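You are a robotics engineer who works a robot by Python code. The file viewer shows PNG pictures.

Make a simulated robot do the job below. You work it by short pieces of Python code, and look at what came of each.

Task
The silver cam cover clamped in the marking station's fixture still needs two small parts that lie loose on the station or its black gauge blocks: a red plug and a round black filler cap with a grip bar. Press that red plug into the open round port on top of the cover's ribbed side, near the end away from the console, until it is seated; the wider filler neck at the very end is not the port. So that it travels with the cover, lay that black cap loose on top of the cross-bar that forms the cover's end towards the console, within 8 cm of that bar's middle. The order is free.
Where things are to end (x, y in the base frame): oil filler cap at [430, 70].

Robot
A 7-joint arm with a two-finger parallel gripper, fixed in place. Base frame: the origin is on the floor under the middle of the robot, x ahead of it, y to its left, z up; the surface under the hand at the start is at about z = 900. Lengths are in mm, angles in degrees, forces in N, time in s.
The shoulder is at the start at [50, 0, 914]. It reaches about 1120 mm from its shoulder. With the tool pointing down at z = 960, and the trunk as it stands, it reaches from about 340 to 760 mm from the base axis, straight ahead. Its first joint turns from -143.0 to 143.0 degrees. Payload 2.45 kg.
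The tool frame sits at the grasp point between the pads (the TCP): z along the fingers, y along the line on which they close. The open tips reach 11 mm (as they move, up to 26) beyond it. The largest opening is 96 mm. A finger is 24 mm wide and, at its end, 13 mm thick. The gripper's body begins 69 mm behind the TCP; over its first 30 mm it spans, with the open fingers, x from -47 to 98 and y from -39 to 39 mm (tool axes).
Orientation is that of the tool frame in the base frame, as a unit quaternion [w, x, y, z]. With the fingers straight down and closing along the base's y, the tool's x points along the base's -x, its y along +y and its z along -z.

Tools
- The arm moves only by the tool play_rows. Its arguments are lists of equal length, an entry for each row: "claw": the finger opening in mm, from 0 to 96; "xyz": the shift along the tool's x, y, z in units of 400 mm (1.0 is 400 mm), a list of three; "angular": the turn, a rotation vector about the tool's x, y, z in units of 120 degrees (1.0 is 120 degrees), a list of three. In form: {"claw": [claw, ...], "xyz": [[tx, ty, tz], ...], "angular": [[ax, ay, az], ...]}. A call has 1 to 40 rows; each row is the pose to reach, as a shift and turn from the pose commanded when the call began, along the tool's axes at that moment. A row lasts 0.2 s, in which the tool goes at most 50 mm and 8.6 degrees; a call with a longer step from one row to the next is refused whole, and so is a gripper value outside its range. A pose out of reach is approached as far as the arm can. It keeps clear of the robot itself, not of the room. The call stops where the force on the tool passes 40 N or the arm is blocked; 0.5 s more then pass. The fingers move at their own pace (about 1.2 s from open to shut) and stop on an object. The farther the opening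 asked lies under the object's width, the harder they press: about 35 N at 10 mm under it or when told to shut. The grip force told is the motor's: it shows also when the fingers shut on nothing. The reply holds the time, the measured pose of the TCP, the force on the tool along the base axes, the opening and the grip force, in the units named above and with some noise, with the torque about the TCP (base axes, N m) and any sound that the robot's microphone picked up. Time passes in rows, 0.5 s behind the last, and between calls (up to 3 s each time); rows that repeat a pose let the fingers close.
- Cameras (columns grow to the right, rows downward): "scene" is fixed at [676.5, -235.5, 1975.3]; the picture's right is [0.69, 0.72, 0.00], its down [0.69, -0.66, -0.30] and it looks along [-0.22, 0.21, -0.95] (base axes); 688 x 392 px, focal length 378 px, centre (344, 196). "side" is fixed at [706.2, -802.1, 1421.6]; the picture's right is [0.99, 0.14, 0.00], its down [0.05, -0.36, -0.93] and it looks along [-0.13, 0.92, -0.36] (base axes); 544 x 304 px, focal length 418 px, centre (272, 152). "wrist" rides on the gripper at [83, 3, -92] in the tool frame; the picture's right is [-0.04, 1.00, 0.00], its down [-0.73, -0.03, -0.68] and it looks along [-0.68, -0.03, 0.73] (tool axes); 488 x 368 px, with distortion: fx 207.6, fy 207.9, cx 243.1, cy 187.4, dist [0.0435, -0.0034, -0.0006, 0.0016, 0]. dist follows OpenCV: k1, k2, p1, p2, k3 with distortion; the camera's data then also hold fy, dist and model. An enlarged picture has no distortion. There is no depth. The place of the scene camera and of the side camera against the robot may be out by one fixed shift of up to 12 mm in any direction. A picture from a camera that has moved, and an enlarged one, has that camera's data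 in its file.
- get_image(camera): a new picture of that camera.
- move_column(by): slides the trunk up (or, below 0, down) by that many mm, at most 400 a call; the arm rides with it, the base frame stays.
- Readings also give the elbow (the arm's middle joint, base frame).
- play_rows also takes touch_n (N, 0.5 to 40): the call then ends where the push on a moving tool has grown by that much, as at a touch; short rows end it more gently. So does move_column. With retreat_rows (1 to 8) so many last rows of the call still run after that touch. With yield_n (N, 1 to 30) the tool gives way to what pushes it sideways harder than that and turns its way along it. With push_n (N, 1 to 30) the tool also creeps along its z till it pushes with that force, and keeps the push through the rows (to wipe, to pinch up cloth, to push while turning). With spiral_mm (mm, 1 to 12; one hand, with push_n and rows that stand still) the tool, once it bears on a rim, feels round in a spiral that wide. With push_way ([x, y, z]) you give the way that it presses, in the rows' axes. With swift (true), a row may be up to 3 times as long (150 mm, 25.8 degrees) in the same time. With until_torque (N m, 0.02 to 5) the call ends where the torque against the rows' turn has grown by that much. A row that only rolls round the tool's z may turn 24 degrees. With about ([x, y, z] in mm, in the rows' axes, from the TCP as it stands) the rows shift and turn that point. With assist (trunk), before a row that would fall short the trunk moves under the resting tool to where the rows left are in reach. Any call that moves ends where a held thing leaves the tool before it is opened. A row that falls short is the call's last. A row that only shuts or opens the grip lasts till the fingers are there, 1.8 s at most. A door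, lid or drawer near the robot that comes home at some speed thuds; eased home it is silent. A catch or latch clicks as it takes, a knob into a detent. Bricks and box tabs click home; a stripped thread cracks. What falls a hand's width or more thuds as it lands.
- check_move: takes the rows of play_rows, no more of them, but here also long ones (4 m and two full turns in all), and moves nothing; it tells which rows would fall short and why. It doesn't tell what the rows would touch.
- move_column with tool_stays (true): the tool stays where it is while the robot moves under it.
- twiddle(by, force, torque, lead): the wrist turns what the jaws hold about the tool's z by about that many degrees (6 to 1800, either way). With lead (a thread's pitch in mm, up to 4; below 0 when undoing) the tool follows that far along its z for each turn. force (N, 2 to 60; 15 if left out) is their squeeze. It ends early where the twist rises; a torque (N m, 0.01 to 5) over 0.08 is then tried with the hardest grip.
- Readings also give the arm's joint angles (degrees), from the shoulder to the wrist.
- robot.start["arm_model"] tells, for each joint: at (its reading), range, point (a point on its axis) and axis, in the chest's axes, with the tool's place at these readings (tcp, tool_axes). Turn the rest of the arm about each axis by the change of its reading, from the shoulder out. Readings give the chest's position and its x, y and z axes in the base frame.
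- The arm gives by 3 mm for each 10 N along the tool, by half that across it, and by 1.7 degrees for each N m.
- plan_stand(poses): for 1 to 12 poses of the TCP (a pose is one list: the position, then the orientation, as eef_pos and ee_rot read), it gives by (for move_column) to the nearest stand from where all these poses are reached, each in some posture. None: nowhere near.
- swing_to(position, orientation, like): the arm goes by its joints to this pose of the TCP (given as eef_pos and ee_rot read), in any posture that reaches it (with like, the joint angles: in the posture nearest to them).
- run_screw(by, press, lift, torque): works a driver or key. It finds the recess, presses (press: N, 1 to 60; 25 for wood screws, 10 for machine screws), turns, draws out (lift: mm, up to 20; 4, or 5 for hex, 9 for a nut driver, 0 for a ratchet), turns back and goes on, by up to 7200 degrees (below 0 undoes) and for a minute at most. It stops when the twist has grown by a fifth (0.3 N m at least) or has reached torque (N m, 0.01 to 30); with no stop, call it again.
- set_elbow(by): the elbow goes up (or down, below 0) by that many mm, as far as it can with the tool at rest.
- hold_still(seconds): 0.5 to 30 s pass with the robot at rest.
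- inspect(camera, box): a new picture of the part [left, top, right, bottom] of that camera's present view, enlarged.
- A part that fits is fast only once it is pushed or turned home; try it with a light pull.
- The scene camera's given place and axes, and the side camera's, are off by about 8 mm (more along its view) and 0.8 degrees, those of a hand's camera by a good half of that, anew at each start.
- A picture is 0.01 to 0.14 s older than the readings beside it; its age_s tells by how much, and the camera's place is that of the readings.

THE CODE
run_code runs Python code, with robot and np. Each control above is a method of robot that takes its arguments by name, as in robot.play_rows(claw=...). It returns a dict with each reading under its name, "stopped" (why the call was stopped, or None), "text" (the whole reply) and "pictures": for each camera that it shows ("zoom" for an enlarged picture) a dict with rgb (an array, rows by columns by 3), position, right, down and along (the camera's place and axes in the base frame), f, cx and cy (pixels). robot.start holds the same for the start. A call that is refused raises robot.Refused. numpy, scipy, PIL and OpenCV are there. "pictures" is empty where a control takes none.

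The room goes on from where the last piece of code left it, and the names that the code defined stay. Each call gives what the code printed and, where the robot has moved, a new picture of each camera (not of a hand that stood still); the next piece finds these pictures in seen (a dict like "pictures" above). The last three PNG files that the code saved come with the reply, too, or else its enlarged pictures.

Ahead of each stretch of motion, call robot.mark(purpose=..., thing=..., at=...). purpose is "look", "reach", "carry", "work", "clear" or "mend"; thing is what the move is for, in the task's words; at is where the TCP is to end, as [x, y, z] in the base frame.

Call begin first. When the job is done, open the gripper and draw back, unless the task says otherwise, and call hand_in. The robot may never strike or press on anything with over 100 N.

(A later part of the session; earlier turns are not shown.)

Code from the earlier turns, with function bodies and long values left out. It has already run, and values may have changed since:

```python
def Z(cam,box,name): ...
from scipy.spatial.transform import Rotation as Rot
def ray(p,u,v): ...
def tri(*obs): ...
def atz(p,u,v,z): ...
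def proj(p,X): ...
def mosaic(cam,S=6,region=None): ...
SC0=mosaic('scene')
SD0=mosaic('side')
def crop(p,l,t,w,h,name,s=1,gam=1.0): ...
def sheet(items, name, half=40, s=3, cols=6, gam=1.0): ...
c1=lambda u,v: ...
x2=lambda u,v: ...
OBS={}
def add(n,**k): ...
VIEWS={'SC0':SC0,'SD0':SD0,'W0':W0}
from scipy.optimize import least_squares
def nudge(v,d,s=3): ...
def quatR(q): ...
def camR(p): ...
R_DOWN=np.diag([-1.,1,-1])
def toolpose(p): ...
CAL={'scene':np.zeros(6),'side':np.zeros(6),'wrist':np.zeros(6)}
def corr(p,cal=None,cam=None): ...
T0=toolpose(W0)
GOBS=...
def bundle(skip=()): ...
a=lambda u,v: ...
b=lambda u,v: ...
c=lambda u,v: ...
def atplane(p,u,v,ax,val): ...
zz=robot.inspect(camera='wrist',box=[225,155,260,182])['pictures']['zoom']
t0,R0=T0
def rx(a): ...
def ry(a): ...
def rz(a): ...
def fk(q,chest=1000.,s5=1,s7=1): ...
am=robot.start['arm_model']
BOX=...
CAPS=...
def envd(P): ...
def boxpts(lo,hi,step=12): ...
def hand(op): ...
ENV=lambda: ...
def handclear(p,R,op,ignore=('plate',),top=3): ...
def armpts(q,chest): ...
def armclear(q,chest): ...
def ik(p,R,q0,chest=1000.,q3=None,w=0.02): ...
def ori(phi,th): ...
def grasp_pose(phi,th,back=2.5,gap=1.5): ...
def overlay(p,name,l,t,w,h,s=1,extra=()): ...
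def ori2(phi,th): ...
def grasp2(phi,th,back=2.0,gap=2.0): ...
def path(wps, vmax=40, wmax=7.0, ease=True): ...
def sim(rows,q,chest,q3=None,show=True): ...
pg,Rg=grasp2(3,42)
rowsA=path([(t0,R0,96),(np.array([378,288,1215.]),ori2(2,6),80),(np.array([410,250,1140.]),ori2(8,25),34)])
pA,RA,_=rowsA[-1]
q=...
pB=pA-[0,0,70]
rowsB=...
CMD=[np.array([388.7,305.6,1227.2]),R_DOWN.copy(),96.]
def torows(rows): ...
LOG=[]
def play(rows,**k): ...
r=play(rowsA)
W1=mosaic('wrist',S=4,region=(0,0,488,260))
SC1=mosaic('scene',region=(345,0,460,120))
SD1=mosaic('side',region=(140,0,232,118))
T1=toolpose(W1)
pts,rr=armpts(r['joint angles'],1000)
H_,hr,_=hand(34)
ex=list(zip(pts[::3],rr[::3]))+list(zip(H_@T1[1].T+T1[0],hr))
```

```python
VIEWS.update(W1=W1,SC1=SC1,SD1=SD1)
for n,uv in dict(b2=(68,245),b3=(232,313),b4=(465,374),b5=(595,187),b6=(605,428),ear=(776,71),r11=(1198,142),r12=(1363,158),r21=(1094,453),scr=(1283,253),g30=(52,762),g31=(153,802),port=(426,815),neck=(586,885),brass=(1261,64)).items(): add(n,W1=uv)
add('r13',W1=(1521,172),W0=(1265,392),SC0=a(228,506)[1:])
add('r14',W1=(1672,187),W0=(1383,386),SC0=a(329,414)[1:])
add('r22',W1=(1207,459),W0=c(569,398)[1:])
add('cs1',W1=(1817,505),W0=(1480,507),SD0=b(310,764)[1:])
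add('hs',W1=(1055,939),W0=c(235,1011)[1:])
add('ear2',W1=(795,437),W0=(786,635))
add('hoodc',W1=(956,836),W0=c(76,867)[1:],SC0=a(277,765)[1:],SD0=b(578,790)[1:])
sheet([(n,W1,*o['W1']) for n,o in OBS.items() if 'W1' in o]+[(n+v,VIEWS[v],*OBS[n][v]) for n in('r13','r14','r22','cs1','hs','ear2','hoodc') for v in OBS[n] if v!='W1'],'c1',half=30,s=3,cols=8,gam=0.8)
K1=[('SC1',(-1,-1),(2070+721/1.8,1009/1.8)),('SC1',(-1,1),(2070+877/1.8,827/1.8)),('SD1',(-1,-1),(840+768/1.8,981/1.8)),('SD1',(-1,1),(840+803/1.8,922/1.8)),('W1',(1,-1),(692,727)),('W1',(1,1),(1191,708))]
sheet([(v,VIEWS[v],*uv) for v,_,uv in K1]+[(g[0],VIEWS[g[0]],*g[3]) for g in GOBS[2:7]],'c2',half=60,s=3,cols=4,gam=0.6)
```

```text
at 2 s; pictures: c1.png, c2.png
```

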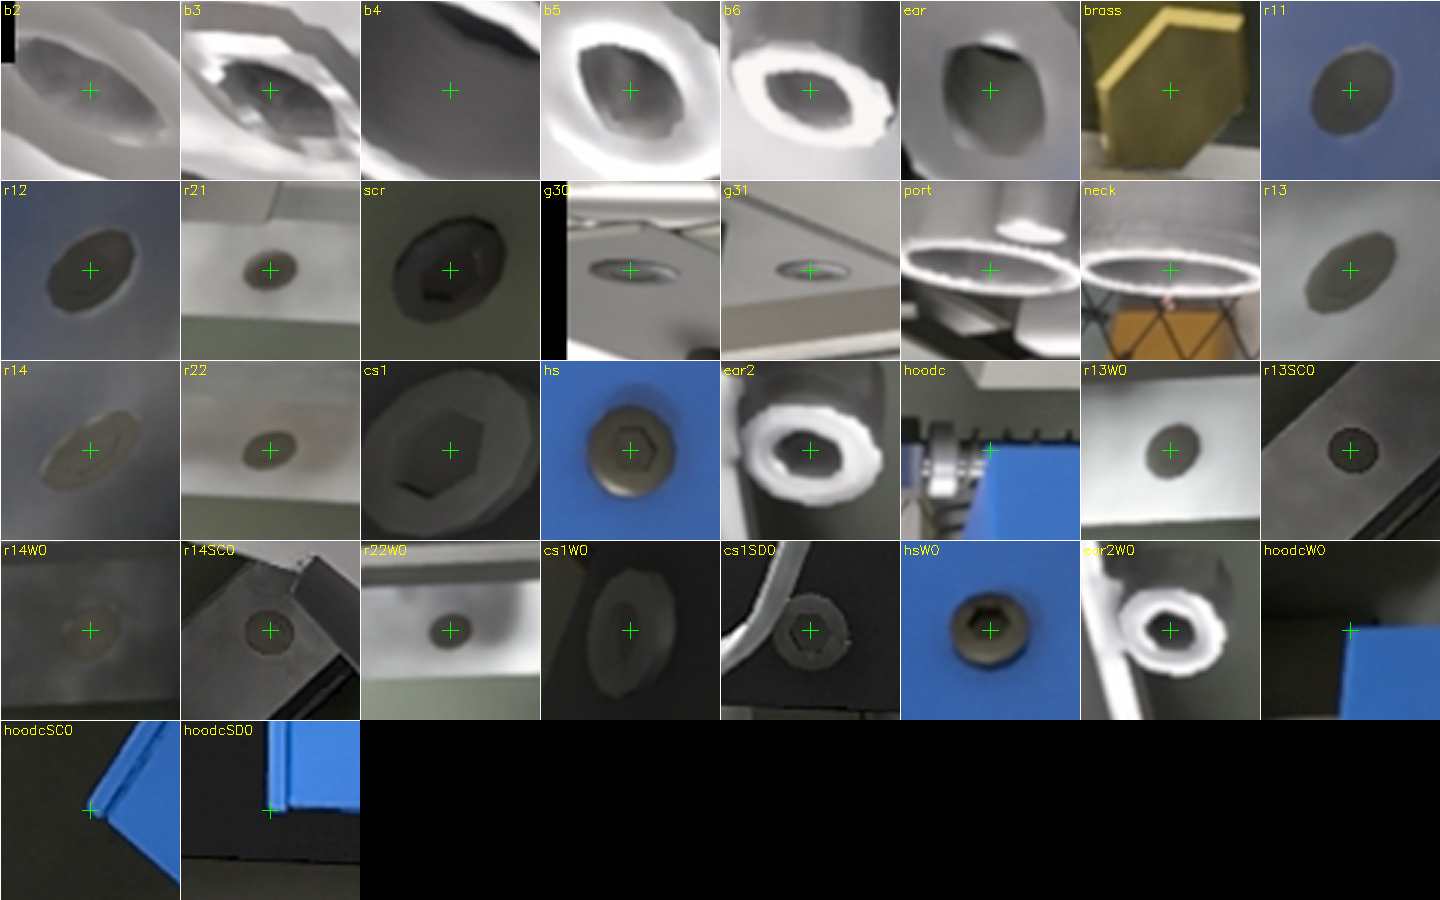

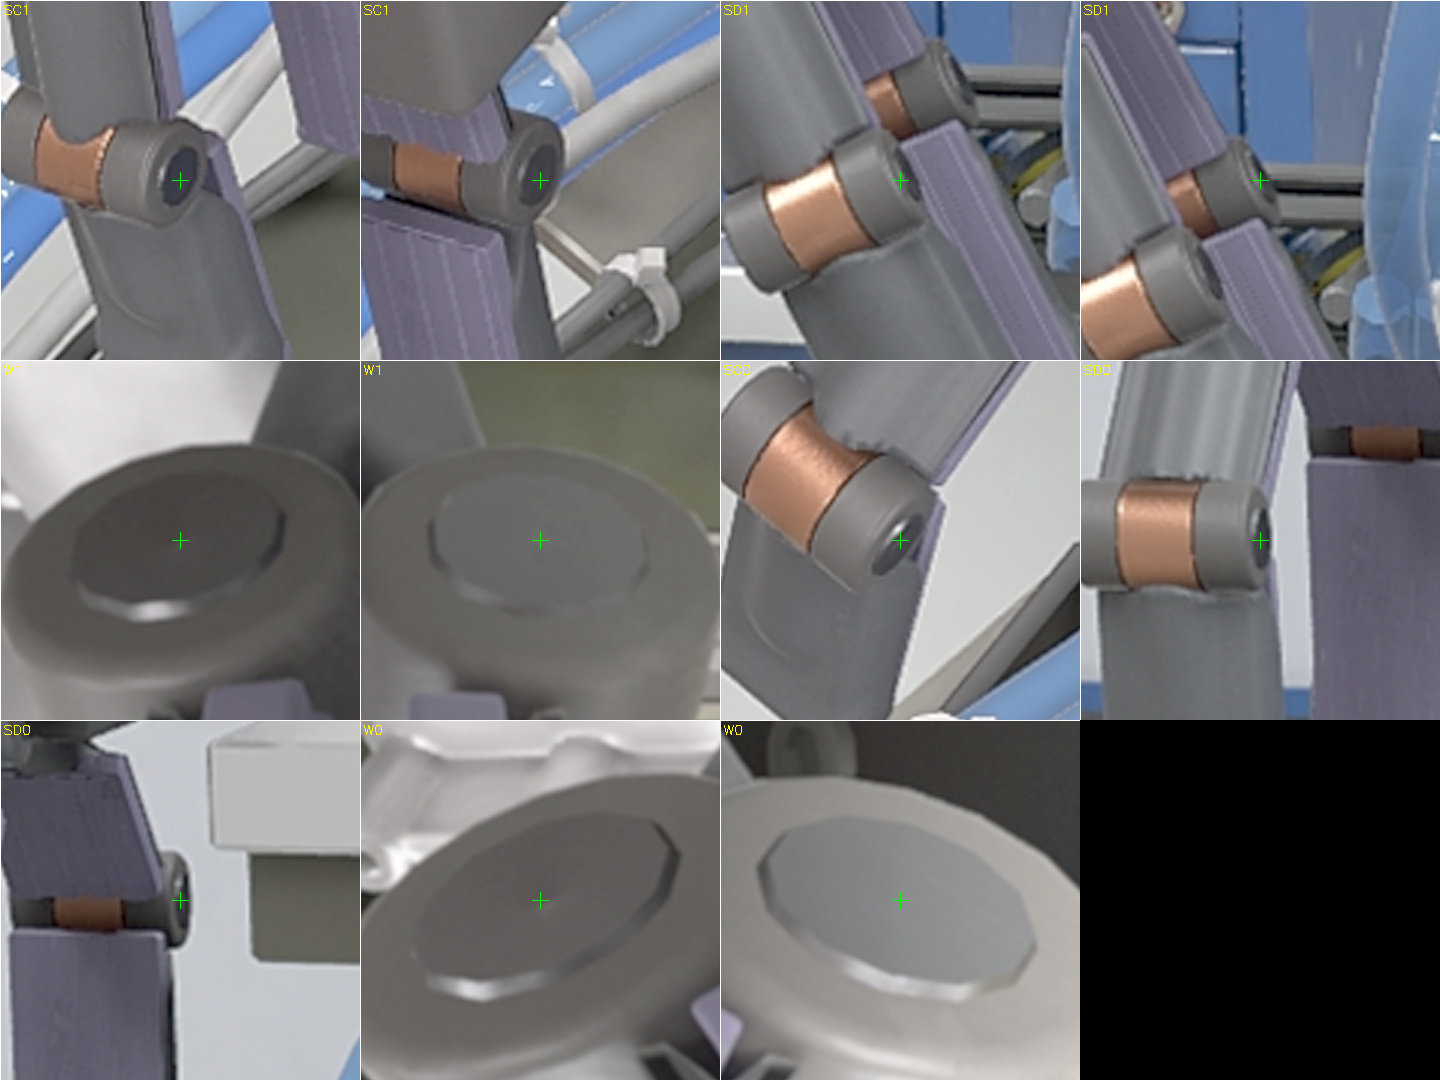

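```python
nudge('W1',dict(b3=(8,4),b6=(0,5),b5=(0,3),ear=(4,7),brass=(5,5),r11=(2,1),r12=(1,1),g30=(3,1),g31=(3,0),cs1=(-6,4),ear2=(0,5),hoodc=(0,-3),neck=(2,3),port=(1,-1)))
OBS.pop('hoodc');OBS.pop('cs1')
TP={'0':T0,'1':T1};OPN={'0':96,'1':34}
KO=[('SC0',(-1,-1),(2400+261/2-1,686/2+2)),('SD0',(-1,-1),(960+559/2+.7,594/2-1)),('SD0',(-1,1),(960+704/2+.7,520/2-1)),('W0',(1,-1),(373,829)),('W0',(1,1),(1516.5,790)),
('SC1',(-1,-1),(2070+721/1.8,1009/1.8-1.5)),('SC1',(-1,1),(2070+877/1.8-1,827/1.8-1.5)),('SD1',(-1,-1),(840+768/1.8+1,981/1.8-2)),('SD1',(-1,1),(840+803/1.8-.5,922/1.8-1)),('W1',(1,-1),(691,726)),('W1',(1,1),(1191,707))]
def bundle(show=True):
    names=[n for n,o in OBS.items() if len(o)>=2]
    X0=np.array([tri(*[(corr(VIEWS[v]),*uv) for v,uv in OBS[n].items()])[0] for n in names])
    ks=list(TP);nk=len(ks)
    x0=np.r_[CAL['scene'],CAL['side'],CAL['wrist'],14,13,np.concatenate([[0]*6+[OPN[k]/2+13,-30] for k in ks]),X0.ravel()];o=20+8*nk
    def unpack(x):
        cal={'scene':x[:6],'side':x[6:12],'wrist':x[12:18]};pp=dict(zip(ks,x[20:o].reshape(-1,8)))
        V={v:corr(p,cal) for v,p in VIEWS.items()};T={}
        for k in ks:
            dR=Rot.from_rotvec(np.radians(pp[k][:3])).as_matrix();t,R=TP[k];T[k]=(t+pp[k][3:6],dR@R)
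            if 'W'+k in V:
                w=V['W'+k];w.update(position=T[k][0]+dR@(w['position']-t),right=dR@w['right'],down=dR@w['down'],along=dR@w['along'])
        return V,T,pp
    def res(x,show=False):
        V,T,pp=unpack(x);X=x[o:].reshape(-1,3);r=[]
        for n,P in zip(names,X):
            e={v:(proj(V[v],P)-uv) for v,uv in OBS[n].items()}
            for v in e:
                sg=np.hypot(0.7,0.2*V[v]['f']/np.linalg.norm(P-V[v]['position']));r+=list(e[v]/sg)
            if show and (max(np.abs(a_).max() for a_ in e.values())>1.5 or n in('port','r21','scr','g40','b1','b2')): print(n,P.round(1),{v:tuple(a_.round(1).tolist()) for v,a_ in e.items()})
        for v,(sx,sy),uv in KO:
            k=v.lstrip('SCDW');t,R=T[k];e=proj(V[v],t+R@np.array([sx*x[18],sy*pp[k][6],pp[k][7]]))-uv;r+=list(e/1.2)
            if show and np.abs(e).max()>1.5: print('K',v,e)
        for k in ks: r+=list(pp[k][:3]/0.06)+list(pp[k][3:6]/0.5)+[(pp[k][6]-OPN[k]/2-x[19])/0.5]
        r+=[(x[18]-14)/1.0]
        r+=list(x[:3]/0.6)+list(x[3:6]/9)+list(x[6:9]/0.6)+list(x[9:12]/9)+list(x[12:15]/0.35)+list(x[15:18]/4)
        return np.array(r)
    s=least_squares(res,x0,loss='soft_l1',f_scale=2)
    CAL.update(scene=s.x[:6],side=s.x[6:12],wrist=s.x[12:18])
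    sd=np.sqrt(np.diag(np.linalg.pinv(s.jac.T@s.jac)))
    res(s.x,show);V,T,pp=unpack(s.x);print(CAL,s.x[18:20],pp,'cost',s.cost)
    return dict(zip(names,s.x[o:].reshape(-1,3))),dict(zip(names,sd[o:].reshape(-1,3))),V,T
PTS,SDS,V,TT=bundle();print(SDS['port'],SDS['r21'])
A,B,C=V['SC0'],V['SD0'],V['W0']
zzc=dict(zz);zzc.update({k:C[k] for k in('position','right','down','along')})
sp=lambda u,v:(A,2760+u/8,965+v/8);wz=lambda u,v:(zzc,u/2,v/2)
print('disc',tri(sp(432,413),wz(488,372),(V['W1'],1008,477)))
print('tabtop',tri(sp(523,300),wz(488,500),(V['W1'],1009,507)))
print('tab ends',tri(sp(425,395),wz(391,503)),tri(sp(620,205),wz(585,497)))
crop(W1,960,430,100,100,'c1',s=8)
crop(W1,720,500,480,360,'c2',s=3,gam=0.7)
crop(SD1,1180,490,180,190,'c3',s=6,gam=0.7)
```

```text
b1 [ 420.5    0.8 1042.7] {'SC0': (0.0, 0.2), 'W0': (0.1, -0.0), 'SD0': (-0.2, -0.2)}
b2 [ 430.5   78.  1038. ] {'SC0': (0.4, 0.1), 'W0': (0.4, 0.4), 'SD0': (-0.2, -0.2), 'W1': (-0.3, -0.2)}
b4 [ 458.4  140.7 1037.7] {'SC0': (-1.5, 0.3), 'W0': (0.3, -0.3), 'SD0': (-0.0, -0.0), 'W1': (0.4, 0.6)}
r21 [604.1 338.7 918.5] {'SC0': (0.0, 0.0), 'W0': (0.0, -0.2), 'W1': (-0.0, 0.2)}
scr [507.7 390.7 903.5] {'SC0': (-0.3, 0.1), 'W0': (0.3, 0.2), 'W1': (-0.0, 0.0)}
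g40 [ 600.6 -239.6 1021.7] {'SC0': (0.2, 0.1), 'SD0': (-0.2, -0.0)}
port [ 804.3  -32.3 1038.2] {'SC0': (0.2, -1.6), 'SD0': (2.0, -0.3), 'W1': (-1.5, -1.1)}
neck [ 895.7   35.9 1061.3] {'SC0': (-1.7, -0.6), 'SD0': (2.0, -0.6), 'W1': (0.5, -0.4)}
{'scene': array([-0.45, -0.97, -0.28,  1.45,  2.29,  3.94]), 'side': array([-0.48,  0.61, -0.13,  1.94,  4.84, 11.87]), 'wrist': array([-0.08,  0.24,  0.39,  3.11,  8.79, -1.71])} [13.23 13.04] {'0': array([  0.02,  -0.01,   0.  ,   0.01,   0.53,   0.13,  61.04, -39.08]), '1': array([ -0.01,   0.01,  -0.  ,  -0.02,  -0.56,  -0.09,  30.05, -23.84])} cost 30.316632960280643
[2.44 1.93 2.06] [1.83 0.98 2.21]
disc (array([629.46, 300.82, 913.81]), [0.2, 0.2, 0.1])
tabtop (array([629.24, 300.69, 932.54]), [0.1, 0.2, 0.1])
tab ends (array([629.28, 292.02, 932.41]), [0.3, 0.3]) (array([629.17, 309.35, 933.01]), [0.0, 0.0])
at 2 s; pictures: c1.png, c2.png, c3.png
```

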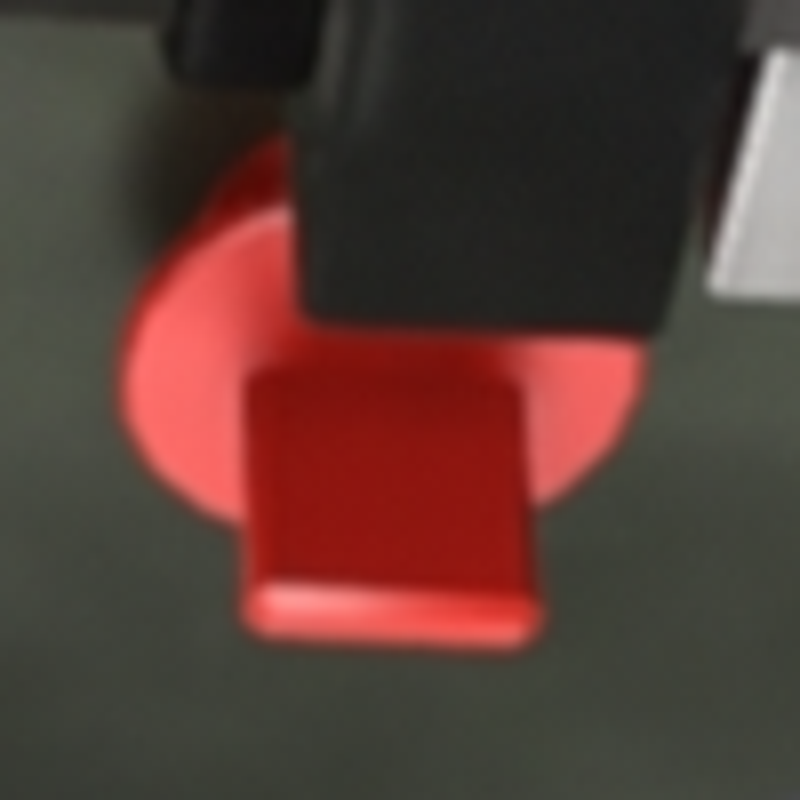

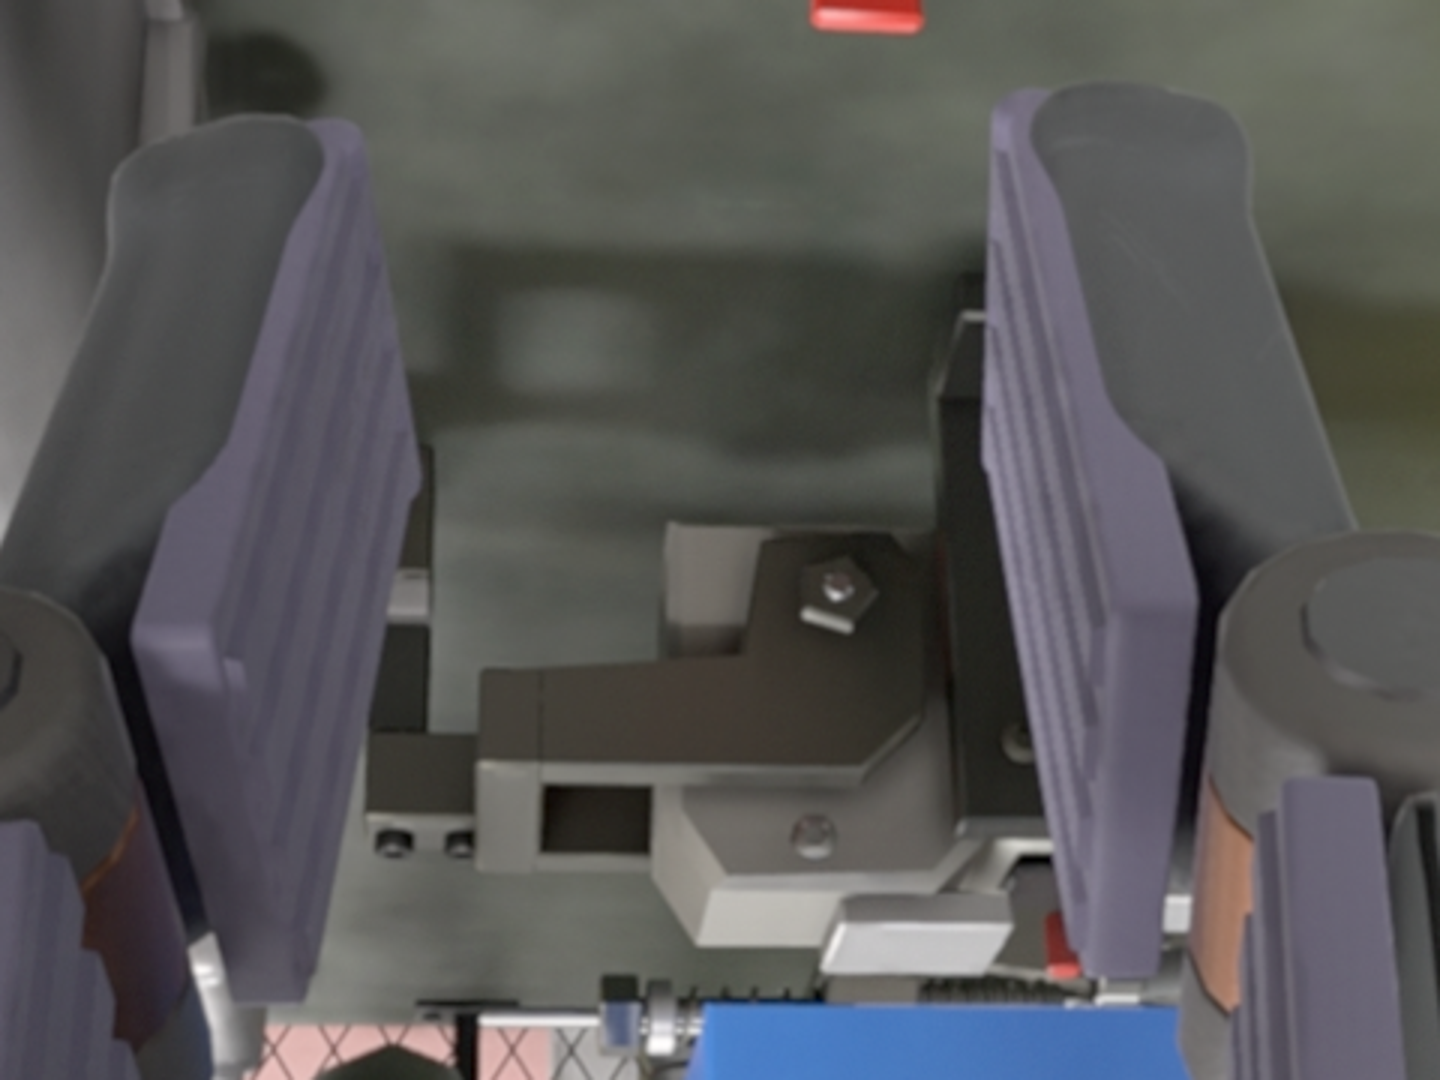

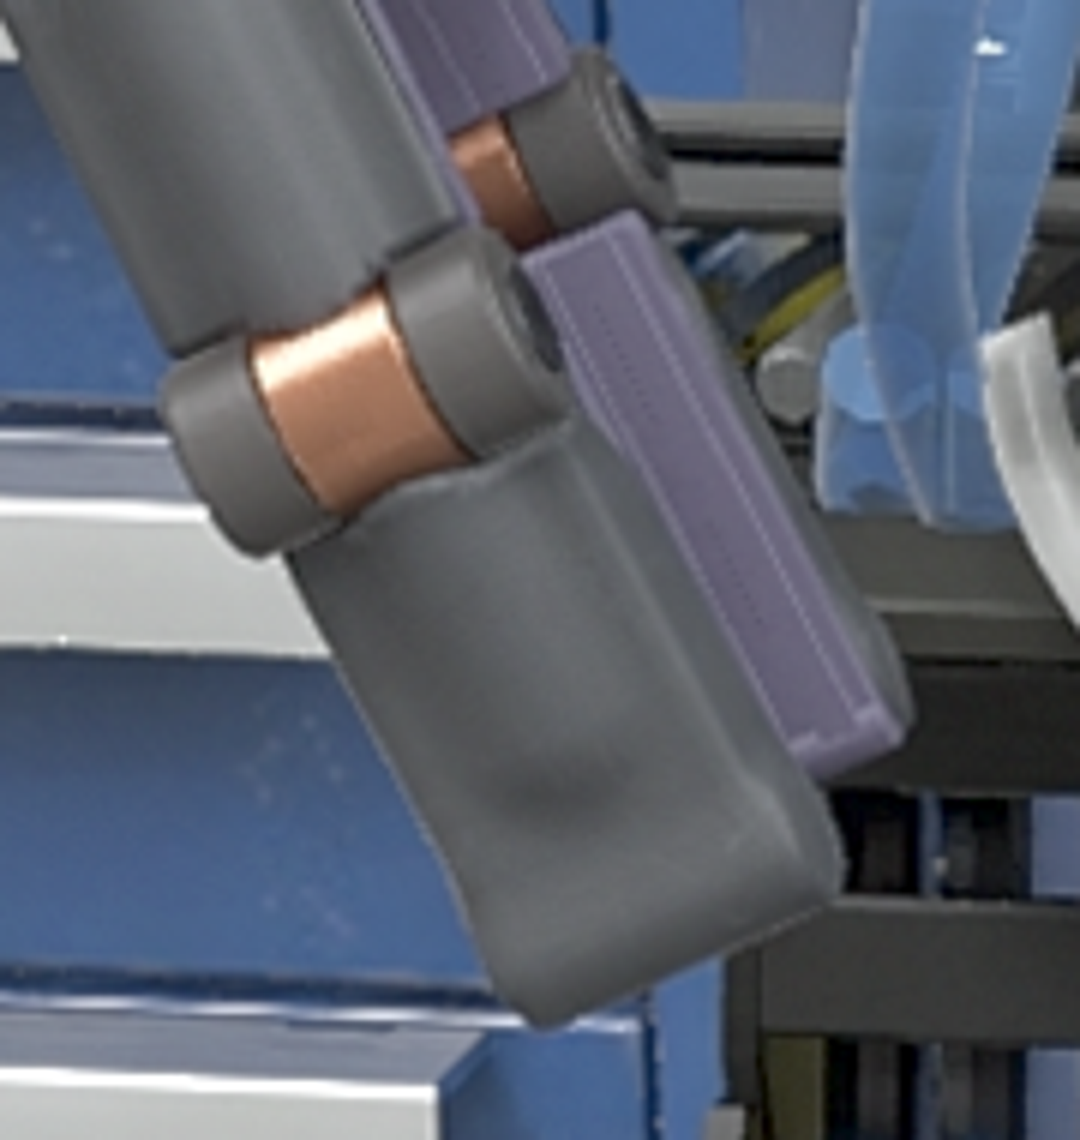

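```python
RW=55
r=robot.move_column(by=-70);print(r['text'])
assert r['stopped'] is None
CMD[0]=CMD[0]-[0,0,70]
ppre=pg-85*Rg[:,2]+[0,-4,0]
rowsB=path([(CMD[0],CMD[1],34),(np.array([480,262,1045.]),ori2(8,37),34),(ppre,Rg,34)])
q=sim(rowsB,r['joint angles'],r['chest position'][2])
assert np.linalg.norm(np.array(r['eef_pos'])-CMD[0])<4
r=play(rowsB)
```

```text
clock: 3.3
eef_pos: [409.7, 250.9, 1071.4]
ee_rot: [0.217, -0.067, 0.974, 0.015]
contact_force: [-0.5, 0.5, 0.0]
wrist_torque: [-0.01, -0.01, -0.02]
opening: 34.2
grip_force: 0.0
joint angles: [-38.7, -1.2, -6.8, 27.7, 0.6, 17.1, 32.3]
elbow: [123.4, 123.7, 1391.4]
trunk travel left (down, up): [-504.0, 136.0]
chest position: [0.8, 0.9, 929.5]
chest axes: [[1.0, 0.0, 0.0], [0.0, 1.0, -0.0002], [0.0, 0.0002, 1.0]]
[ 424.  252. 1066.] 28 [-38, -1, -7, 28, 0, 15, 32] 0.0 (51, np.float64(12.7), 'shelf') [(('fing', 'coverEnd'), 39), (('fing', 'coverTop'), 52)]
[ 454.  256. 1055.] 34 [-37, 0, -9, 29, 0, 12, 33] 0.0 (48, np.float64(12.3), 'shelf') [(('fing', 'coverEnd'), 39), (('fing', 'cover'), 47)]
[ 489.  264. 1041.] 38 [-35, 1, -10, 29, 1, 9, 34] 0.0 (42, np.float64(12.0), 'shelf') [(('fing', 'coverEnd'), 40), (('fing', 'cover'), 44)]
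[ 523.  275. 1025.] 40 [-33, 3, -12, 29, 2, 8, 37] 0.0 (39, np.float64(11.7), 'shelf') [(('fing', 'stop'), 46), (('fing', 'cover'), 48)]
[ 550.  286. 1010.] 42 [-31, 4, -14, 27, 3, 7, 40] 0.0 (32, np.float64(12.7), 'cable2') [(('fing', 'stop'), 32), (('fing', 'pin'), 36)]
[ 564.  292. 1002.] 42 [-30, 5, -15, 27, 4, 7, 42] 0.0 (19, np.float64(12.7), 'cable2') [(('fing', 'stop'), 24), (('fing', 'pin'), 29)]
clock: 5.5
eef_pos: [563.8, 291.0, 1001.0]
ee_rot: [0.356, -0.024, 0.934, 0.008]
contact_force: [0.0, -0.4, 0.2]
wrist_torque: [-0.01, 0.01, 0.0]
opening: 34.2
grip_force: 0.0
joint angles: [-29.4, 5.2, -15.5, 26.6, 4.4, 7.7, 40.9]
elbow: [210.5, 223.0, 1311.2]
joints allow a turn about the tool's z of: [170.0, -260.0]
trunk travel left (down, up): [-504.0, 136.0]
chest position: [0.8, 0.8, 929.6]
chest axes: [[1.0, 0.0, 0.0], [0.0, 1.0, -0.0002], [0.0, 0.0002, 1.0]]
cmd [ 563.74  292.07 1001.52] err [ 0.06 -1.07 -0.52] [-0.14  0.27 -0.1 ]
at 6 s; pictures: scene, wrist, side
```

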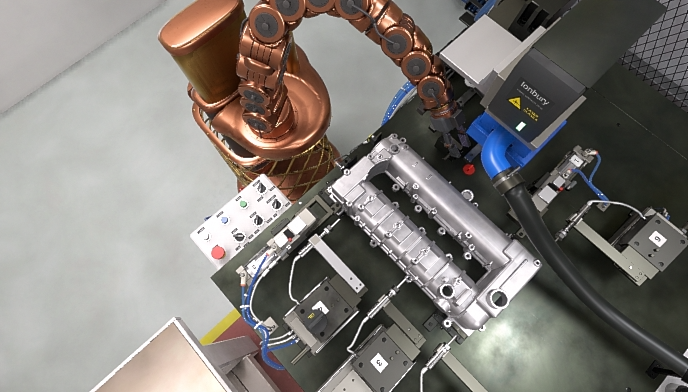

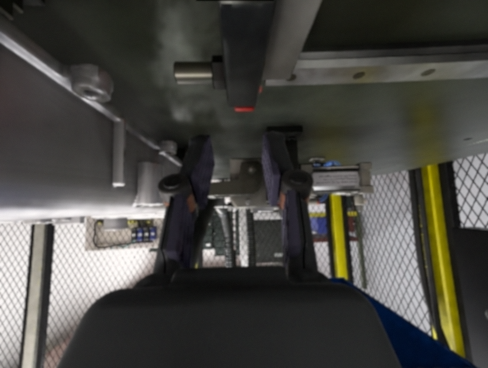

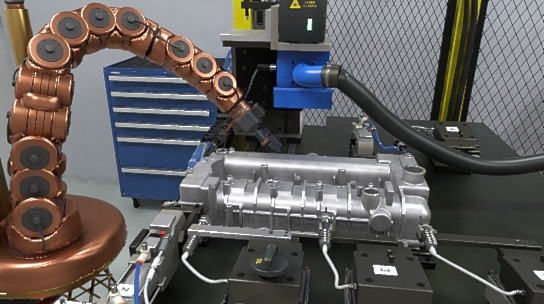

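```python
W2=mosaic('wrist',S=4,region=(0,0,488,220));SC2=mosaic('scene',region=(395,80,510,190));SD2=mosaic('side',region=(205,65,297,160))
T2=toolpose(W2);print(T2[0],np.degrees(Rot.from_matrix(T2[1]@CMD[1].T).as_rotvec()))
VIEWS.update(W2=W2,SC2=SC2,SD2=SD2);TP['2']=T2;OPN['2']=34
crop(W2,0,0,1952,900,'c1',gam=0.7)
def predict(k,names,kn,name1='c2',name2='c3'):
    w=corr(VIEWS['W'+k]);pr={n:tuple(proj(w,PTS[n])) for n in names}
    sheet([(n,w,*uv) for n,uv in pr.items()],name1,half=40,s=3,cols=6,gam=0.65)
    t,R=TP[k];ko=[]
    for v,sx in(('SC'+k,-1),('SD'+k,-1),('W'+k,1)):
        if v in VIEWS:
            for sy in(-1,1): ko.append((v,(sx,sy),tuple(proj(corr(VIEWS[v]),t+R@np.array([sx*13.3,sy*kn[0],kn[1]])))))
    sheet([(v+str(s),VIEWS[v],*uv) for v,s,uv in ko],name2,half=50,s=4,cols=3,gam=0.55)
    return pr,ko
add('tab',SC0=sp(523,300)[1:],W0=tuple(proj(C,ray(*wz(488,500))[0]+500*ray(*wz(488,500))[1])),W1=(960+393/8,430+617/8))
add('r23',W1=(1316,465));add('r24',W1=(1423,470))
PTS['tab']=np.array([629.24,300.69,932.54]);d_=PTS['r22']-PTS['r21'];PTS['r23']=PTS['r21']+2*d_;PTS['r24']=PTS['r21']+3*d_
pr2,ko2=predict('2',['tab','r21','r22','r23','ear2'],(30,-23.8))
```

```text
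[ 565.    291.64 1001.44] [-0.09  0.21 -0.1 ]
at 6 s; pictures: c1.png, c2.png, c3.png
```

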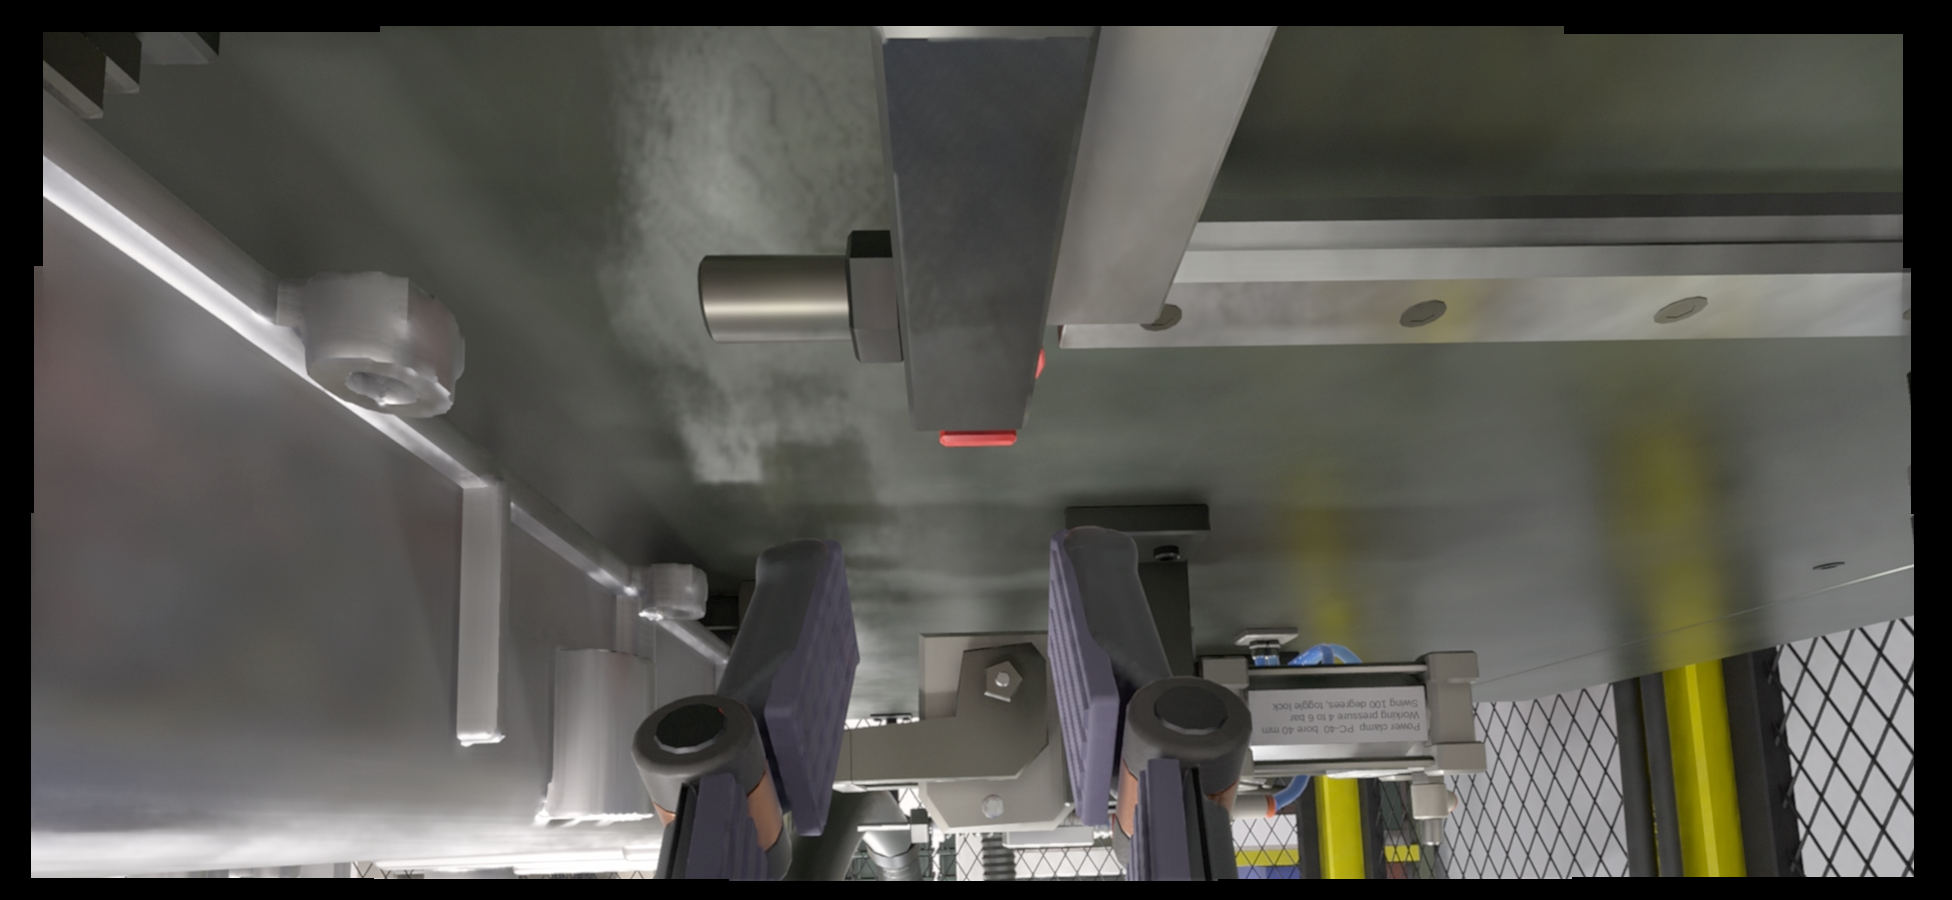

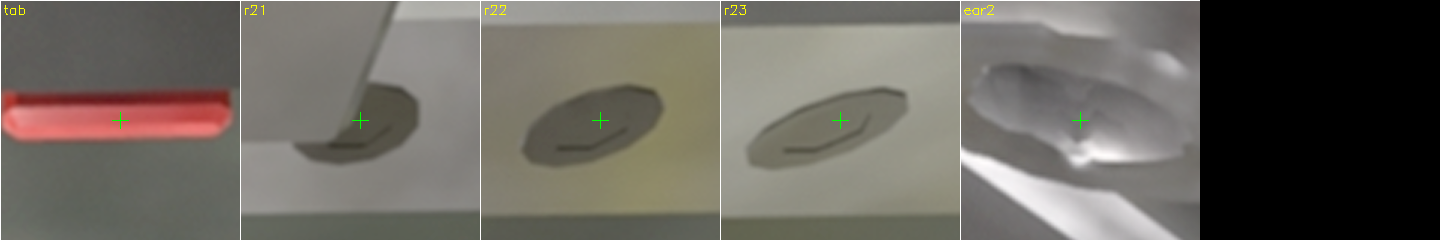

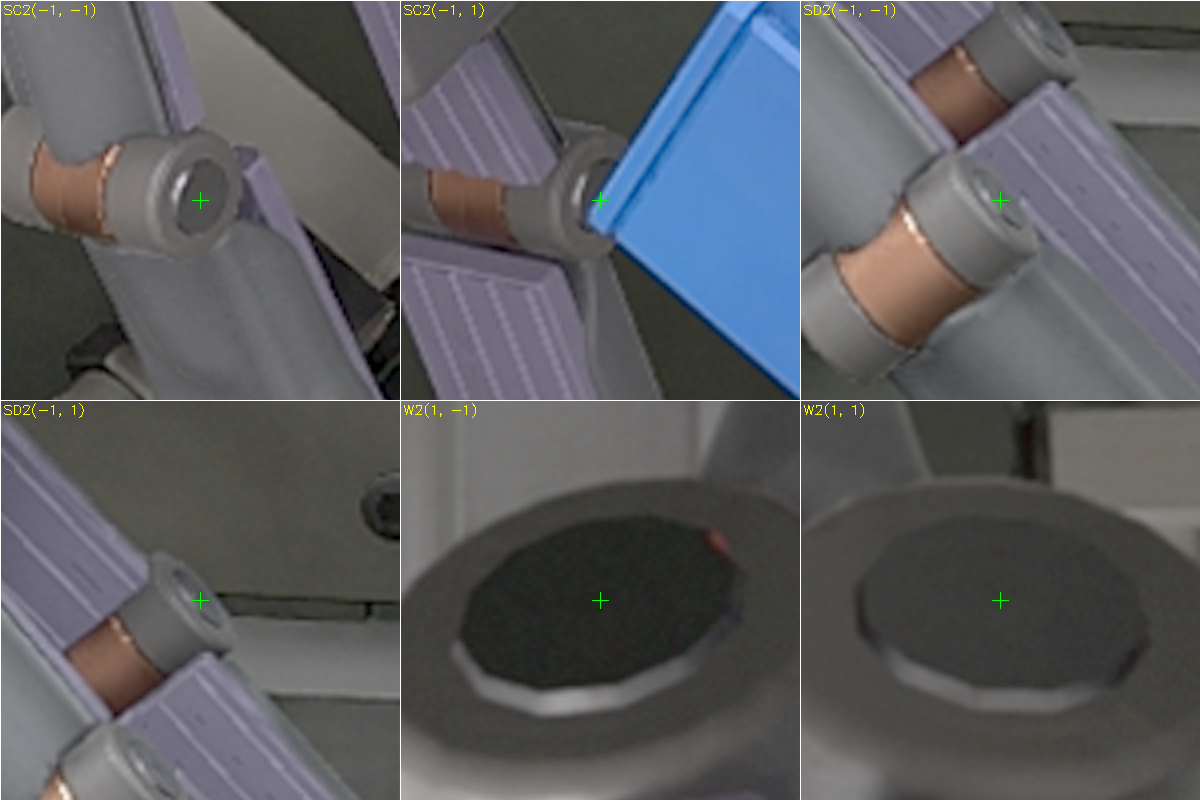

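```python
for n,uv in pr2.items():
    if n!='ear2': add(n,W2=uv)
nudge('W2',dict(tab=(-4,1),r21=(-4,3),r22=(-7,5),r23=(-13,7)))
add('clpin',W1=(720+839/3,500+586/3),W2=(1002.5,679))
for (v,s,uv),d in zip(ko2,[(1,-5),None,(-3,-4),(-5,-6),(0,0),(1,0)]):
    if d: KO.append((v,s,(uv[0]+d[0]/4,uv[1]+d[1]/4)))
import inspect as _i
EXTRA=lambda pp:[(pp['0'][7]+36.3)/0.6,(pp['1'][7]-pp['2'][7])/0.05]
_ls=least_squares
def bundle(show=True):
    names=[n for n,o in OBS.items() if len(o)>=2]
    X0=np.array([tri(*[(corr(VIEWS[v]),*uv) for v,uv in OBS[n].items()])[0] for n in names])
    ks=list(TP);nk=len(ks)
    x0=np.r_[CAL['scene'],CAL['side'],CAL['wrist'],14,13,np.concatenate([[0]*6+[OPN[k]/2+13,-30] for k in ks]),X0.ravel()];o=20+8*nk
    def unpack(x):
        cal={'scene':x[:6],'side':x[6:12],'wrist':x[12:18]};pp=dict(zip(ks,x[20:o].reshape(-1,8)))
        V={v:corr(p,cal) for v,p in VIEWS.items()};T={}
        for k in ks:
            dR=Rot.from_rotvec(np.radians(pp[k][:3])).as_matrix();t,R=TP[k];T[k]=(t+pp[k][3:6],dR@R)
            if 'W'+k in V:
                w=V['W'+k];w.update(position=T[k][0]+dR@(w['position']-t),right=dR@w['right'],down=dR@w['down'],along=dR@w['along'])
        return V,T,pp
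    def res(x,show=False):
        V,T,pp=unpack(x);X=x[o:].reshape(-1,3);r=[]
        for n,P in zip(names,X):
            e={v:(proj(V[v],P)-uv) for v,uv in OBS[n].items()}
            for v in e:
                sg=np.hypot(0.7,0.2*V[v]['f']/np.linalg.norm(P-V[v]['position']));r+=list(e[v]/sg)
            if show and (max(np.abs(a_).max() for a_ in e.values())>1.5 or n in('port','r21','scr','g40','b1','b2','tab')): print(n,P.round(1),{v:tuple(a_.round(1).tolist()) for v,a_ in e.items()})
        for v,(sx,sy),uv in KO:
            k=v.lstrip('SCDW');t,R=T[k];e=proj(V[v],t+R@np.array([sx*x[18],sy*pp[k][6],pp[k][7]]))-uv;r+=list(e/1.2)
            if show and np.abs(e).max()>1.5: print('K',v,e)
        for k in ks: r+=list(pp[k][:3]/0.06)+list(pp[k][3:6]/0.5)+[(pp[k][6]-OPN[k]/2-x[19])/0.5]
        r+=[(x[18]-14)/1.0]+EXTRA(pp)
        r+=list(x[:3]/0.6)+list(x[3:6]/9)+list(x[6:9]/0.6)+list(x[9:12]/9)+list(x[12:15]/0.35)+list(x[15:18]/4)
        return np.array(r)
    s=least_squares(res,x0,loss='soft_l1',f_scale=2)
    CAL.update(scene=s.x[:6],side=s.x[6:12],wrist=s.x[12:18])
    sd=np.sqrt(np.diag(np.linalg.pinv(s.jac.T@s.jac)))
    res(s.x,show);V,T,pp=unpack(s.x);print(CAL,s.x[18:20],pp,'cost',s.cost)
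    return dict(zip(names,s.x[o:].reshape(-1,3))),dict(zip(names,sd[o:].reshape(-1,3))),V,T
PTS,SDS,V,TT=bundle();print(SDS['port'],SDS['tab'])
A,B,C=V['SC0'],V['SD0'],V['W0'];zzc.update({k:C[k] for k in('position','right','down','along')})
print('disc',tri(sp(432,413),wz(488,372),(V['W1'],1008,477)))
def intool(p,u,v,T,ax,val):
    o,d=ray(p,u,v);o=T[1].T@(o-T[0]);d=T[1].T@d;return o+d*(val-o[ax])/d[ax]
print('tip corner side',intool(V['SD1'],1180+906/6,490+740/6,TT['1'],1,17.5))
for u,v,y in[(352,120,-17.5),(1003,88,17.5),(420,490,-17.1),(984,468,17.1)]: print('tip wrist',intool(V['W1'],720+u/3,500+v/3,TT['1'],1,y))
print('stop block',tri(a(39,815),c(184,170)),tri(a(232,918),c(271,408),(V['W2'],1027,428)))
print('hood',tri(a(277,765),b(578,790),c(76,867)))
# plug sizes
zt=tri(sp(432,413),wz(488,372))[0][2]
print('disc dia',np.linalg.norm(atz(*wz(306,365),zt)-atz(*wz(670,360),zt)),'tab w',np.linalg.norm(atplane(V['W2'],939,438,0,PTS['tab'][0])-atplane(V['W2'],1017,437,0,PTS['tab'][0])))
```

```text
b1 [ 422.     0.2 1040.1] {'SC0': (0.0, 0.2), 'W0': (0.1, 0.0), 'SD0': (-0.2, -0.1)}
b2 [ 432.    77.5 1035.4] {'SC0': (0.4, 0.1), 'W0': (0.4, 0.4), 'SD0': (-0.2, -0.2), 'W1': (-0.3, -0.2)}
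b4 [ 460.   140.3 1035.3] {'SC0': (-1.5, 0.3), 'W0': (0.3, -0.3), 'SD0': (-0.1, -0.1), 'W1': (0.4, 0.6)}
r21 [606.6 338.8 916.7] {'SC0': (0.1, -0.1), 'W0': (0.1, -0.2), 'W1': (0.1, 0.2), 'W2': (-0.3, -0.1)}
scr [510.  390.9 901.2] {'SC0': (-0.3, 0.1), 'W0': (0.3, 0.2), 'W1': (-0.0, -0.0)}
g40 [ 602.6 -240.8 1019.9] {'SC0': (0.2, 0.1), 'SD0': (-0.2, -0.0)}
port [ 806.7  -33.1 1037.3] {'SC0': (0.2, -1.5), 'SD0': (2.0, -0.3), 'W1': (-1.5, -1.1)}
neck [ 898.2   35.3 1060.8] {'SC0': (-1.8, -0.6), 'SD0': (2.0, -0.7), 'W1': (0.5, -0.4)}
tab [631.7 300.7 930.8] {'SC0': (0.2, -0.0), 'W0': (-0.2, -0.2), 'W1': (-0.0, 0.1), 'W2': (0.0, -0.0)}
{'scene': array([-0.61, -0.8 , -0.34, -0.87,  1.88,  3.5 ]), 'side': array([-0.53,  0.7 , -0.35,  2.11,  6.01,  9.7 ]), 'wrist': array([-0.35,  0.25,  0.39,  3.08,  6.62, -0.1 ])} [13.37 13.07] {'0': array([  0.03,  -0.02,  -0.  ,   0.38,   0.51,   0.3 ,  61.11, -36.65]), '1': array([ -0.02,   0.  ,  -0.02,  -0.18,  -0.86,  -0.26,  30.07, -21.42]), '2': array([ -0.01,   0.  ,   0.02,  -0.18,   0.19,   0.  ,  30.04, -21.42])} cost 32.82308928966606
[1.3  1.14 1.1 ] [0.98 0.56 0.91]
disc (array([631.98, 300.84, 912.  ]), [0.2, 0.2, 0.1])
tip corner side [-13.01  17.5   26.13]
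tip wrist [ 12.37 -17.5   24.13]
tip wrist [12.43 17.5  24.55]
tip wrist [-12.19 -17.1   23.66]
tip wrist [-13.67  17.1   25.67]
stop block (array([507.27, 287.37, 952.67]), [0.2, 0.2]) (array([579.52, 306.33, 953.37]), [0.2, 0.4, 0.5])
hood (array([ 571.44,  265.61, 1116.2 ]), [0.3, 0.3, 0.1])
disc dia 32.96470671331673 tab w 18.568567554339293
at 6 s; pictures: none, as the robot has not moved
```

```python
off=np.array([.7,1.2,2.2])
for k in BOX: BOX[k]=(np.array(BOX[k][0])+off,np.array(BOX[k][1])+off)
for k in CAPS: CAPS[k]=(np.array(CAPS[k][0])+off,np.array(CAPS[k][1])+off,CAPS[k][2])
PLUG=np.array([631.8,300.75,912.5])
pg,Rg=grasp2(2,42,back=1.5,gap=1.8)
# take the measured place as the commanded one, so that the move is relative to what the camera saw
print(TT['2'][0]-CMD[0]);CMD[0]=(TT['2'][0]+CMD[0])/2
rowsC=path([(CMD[0],CMD[1],34),(pg-45*Rg[:,2],Rg,30),(pg-12*Rg[:,2],Rg,30)],vmax=20)+[(pg-6*Rg[:,2],Rg,30),(pg-2*Rg[:,2],Rg,30),(pg,Rg,30)]
rowsC=[(p_,R_,30) for p_,R_,_ in rowsC]
q=sim(rowsC,r['joint angles'],930)
robot.mark(purpose='reach',thing='red plug',at=pg.round(1).tolist())
r=play(rowsC)
def wzoom(box,name=None,s=2,gam=0.8):
    p=robot.inspect(camera='wrist',box=box)['pictures']['zoom'];p['cam']='wrist'
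    if name: crop(p,0,0,2000,2000,name,s=s,gam=gam)
    return p
def czoom(cam,P,name=None,half=None,s=2,gam=0.8):
    base=corr({'scene':SC0,'side':SD0}[cam]);u,v=proj(base,P)/6
    w,h={'scene':(57,32),'side':(45,25)}[cam]
    p=robot.inspect(camera=cam,box=[int(u-w),int(v-h),int(u+w),int(v+h)])['pictures']['zoom'];p['cam']=cam
    if name: crop(p,0,0,2000,2000,name,s=s,gam=gam)
    return p
g1=wzoom([176,100,298,192],'c1');g2=czoom('scene',PLUG+[-20,0,20],'c2');print(toolpose(g1)[0]-pg)
```

```text
[ 1.08 -0.24 -0.07]
[571. 294. 996.] 42 [-29, 6, -16, 26, 5, 7, 42] 0.0 (17, np.float64(12.7), 'cable2') [(('fing', 'stop'), 15), (('fing', 'pin'), 24)]
[583. 298. 984.] 42 [-28, 7, -17, 26, 5, 7, 43] 0.0 (13, np.float64(12.7), 'cable2') [(('fing', 'stop'), 13), (('fing', 'stoppad'), 21)]
[597. 300. 970.] 42 [-26, 7, -17, 25, 5, 7, 43] 0.0 (12, np.float64(12.3), 'cable2') [(('fing', 'stop'), 12), (('fing', 'stoppad'), 21)]
[608. 300. 957.] 42 [-25, 8, -17, 25, 5, 7, 43] 0.0 (11, np.float64(12.0), 'cable2') [(('fing', 'stop'), 12), (('fing', 'rail2'), 14)]
[614. 300. 951.] 42 [-24, 9, -18, 25, 5, 6, 44] 0.0 (13, np.float64(12.0), 'cable2') [(('fing', 'rail2'), 8), (('fing', 'stop'), 12)]
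[618. 300. 946.] 42 [-23, 9, -18, 25, 5, 6, 44] 0.0 (14, np.float64(11.7), 'cable2') [(('fing', 'rail2'), 7), (('fing', 'stop'), 11)]
[620. 300. 943.] 42 [-23, 9, -18, 25, 5, 6, 44] 0.0 (14, np.float64(11.7), 'cable2') [(('fing', 'rail2'), 9), (('cam', 'stop'), 12)]
[622. 300. 942.] 42 [-23, 9, -18, 25, 5, 6, 44] 0.0 (14, np.float64(11.7), 'cable2') [(('fing', 'rail2'), 7), (('cam', 'stop'), 10)]
clock: 7.4
eef_pos: [621.8, 299.6, 941.8]
ee_rot: [0.358, -0.015, 0.933, 0.006]
contact_force: [-0.3, 0.3, 0.7]
wrist_torque: [-0.01, 0.01, 0.01]
opening: 29.9
grip_force: 0.0
joint angles: [-22.9, 9.0, -17.9, 24.5, 5.1, 6.3, 43.7]
elbow: [270.4, 241.9, 1262.4]
joints allow a turn about the tool's z of: [160.0, -260.0]
trunk travel left (down, up): [-504.0, 136.0]
chest position: [0.9, 0.9, 929.5]
chest axes: [[1.0, 0.0, -0.0001], [0.0, 1.0, -0.0002], [0.0001, 0.0002, 1.0]]
cmd [621.83 300.4  941.65] err [-0.03 -0.8   0.15] [ 0.03  0.02 -0.15]
[0.82 1.12 0.55]
at 7 s; pictures: scene, wrist, side, c1.png, c2.png
```

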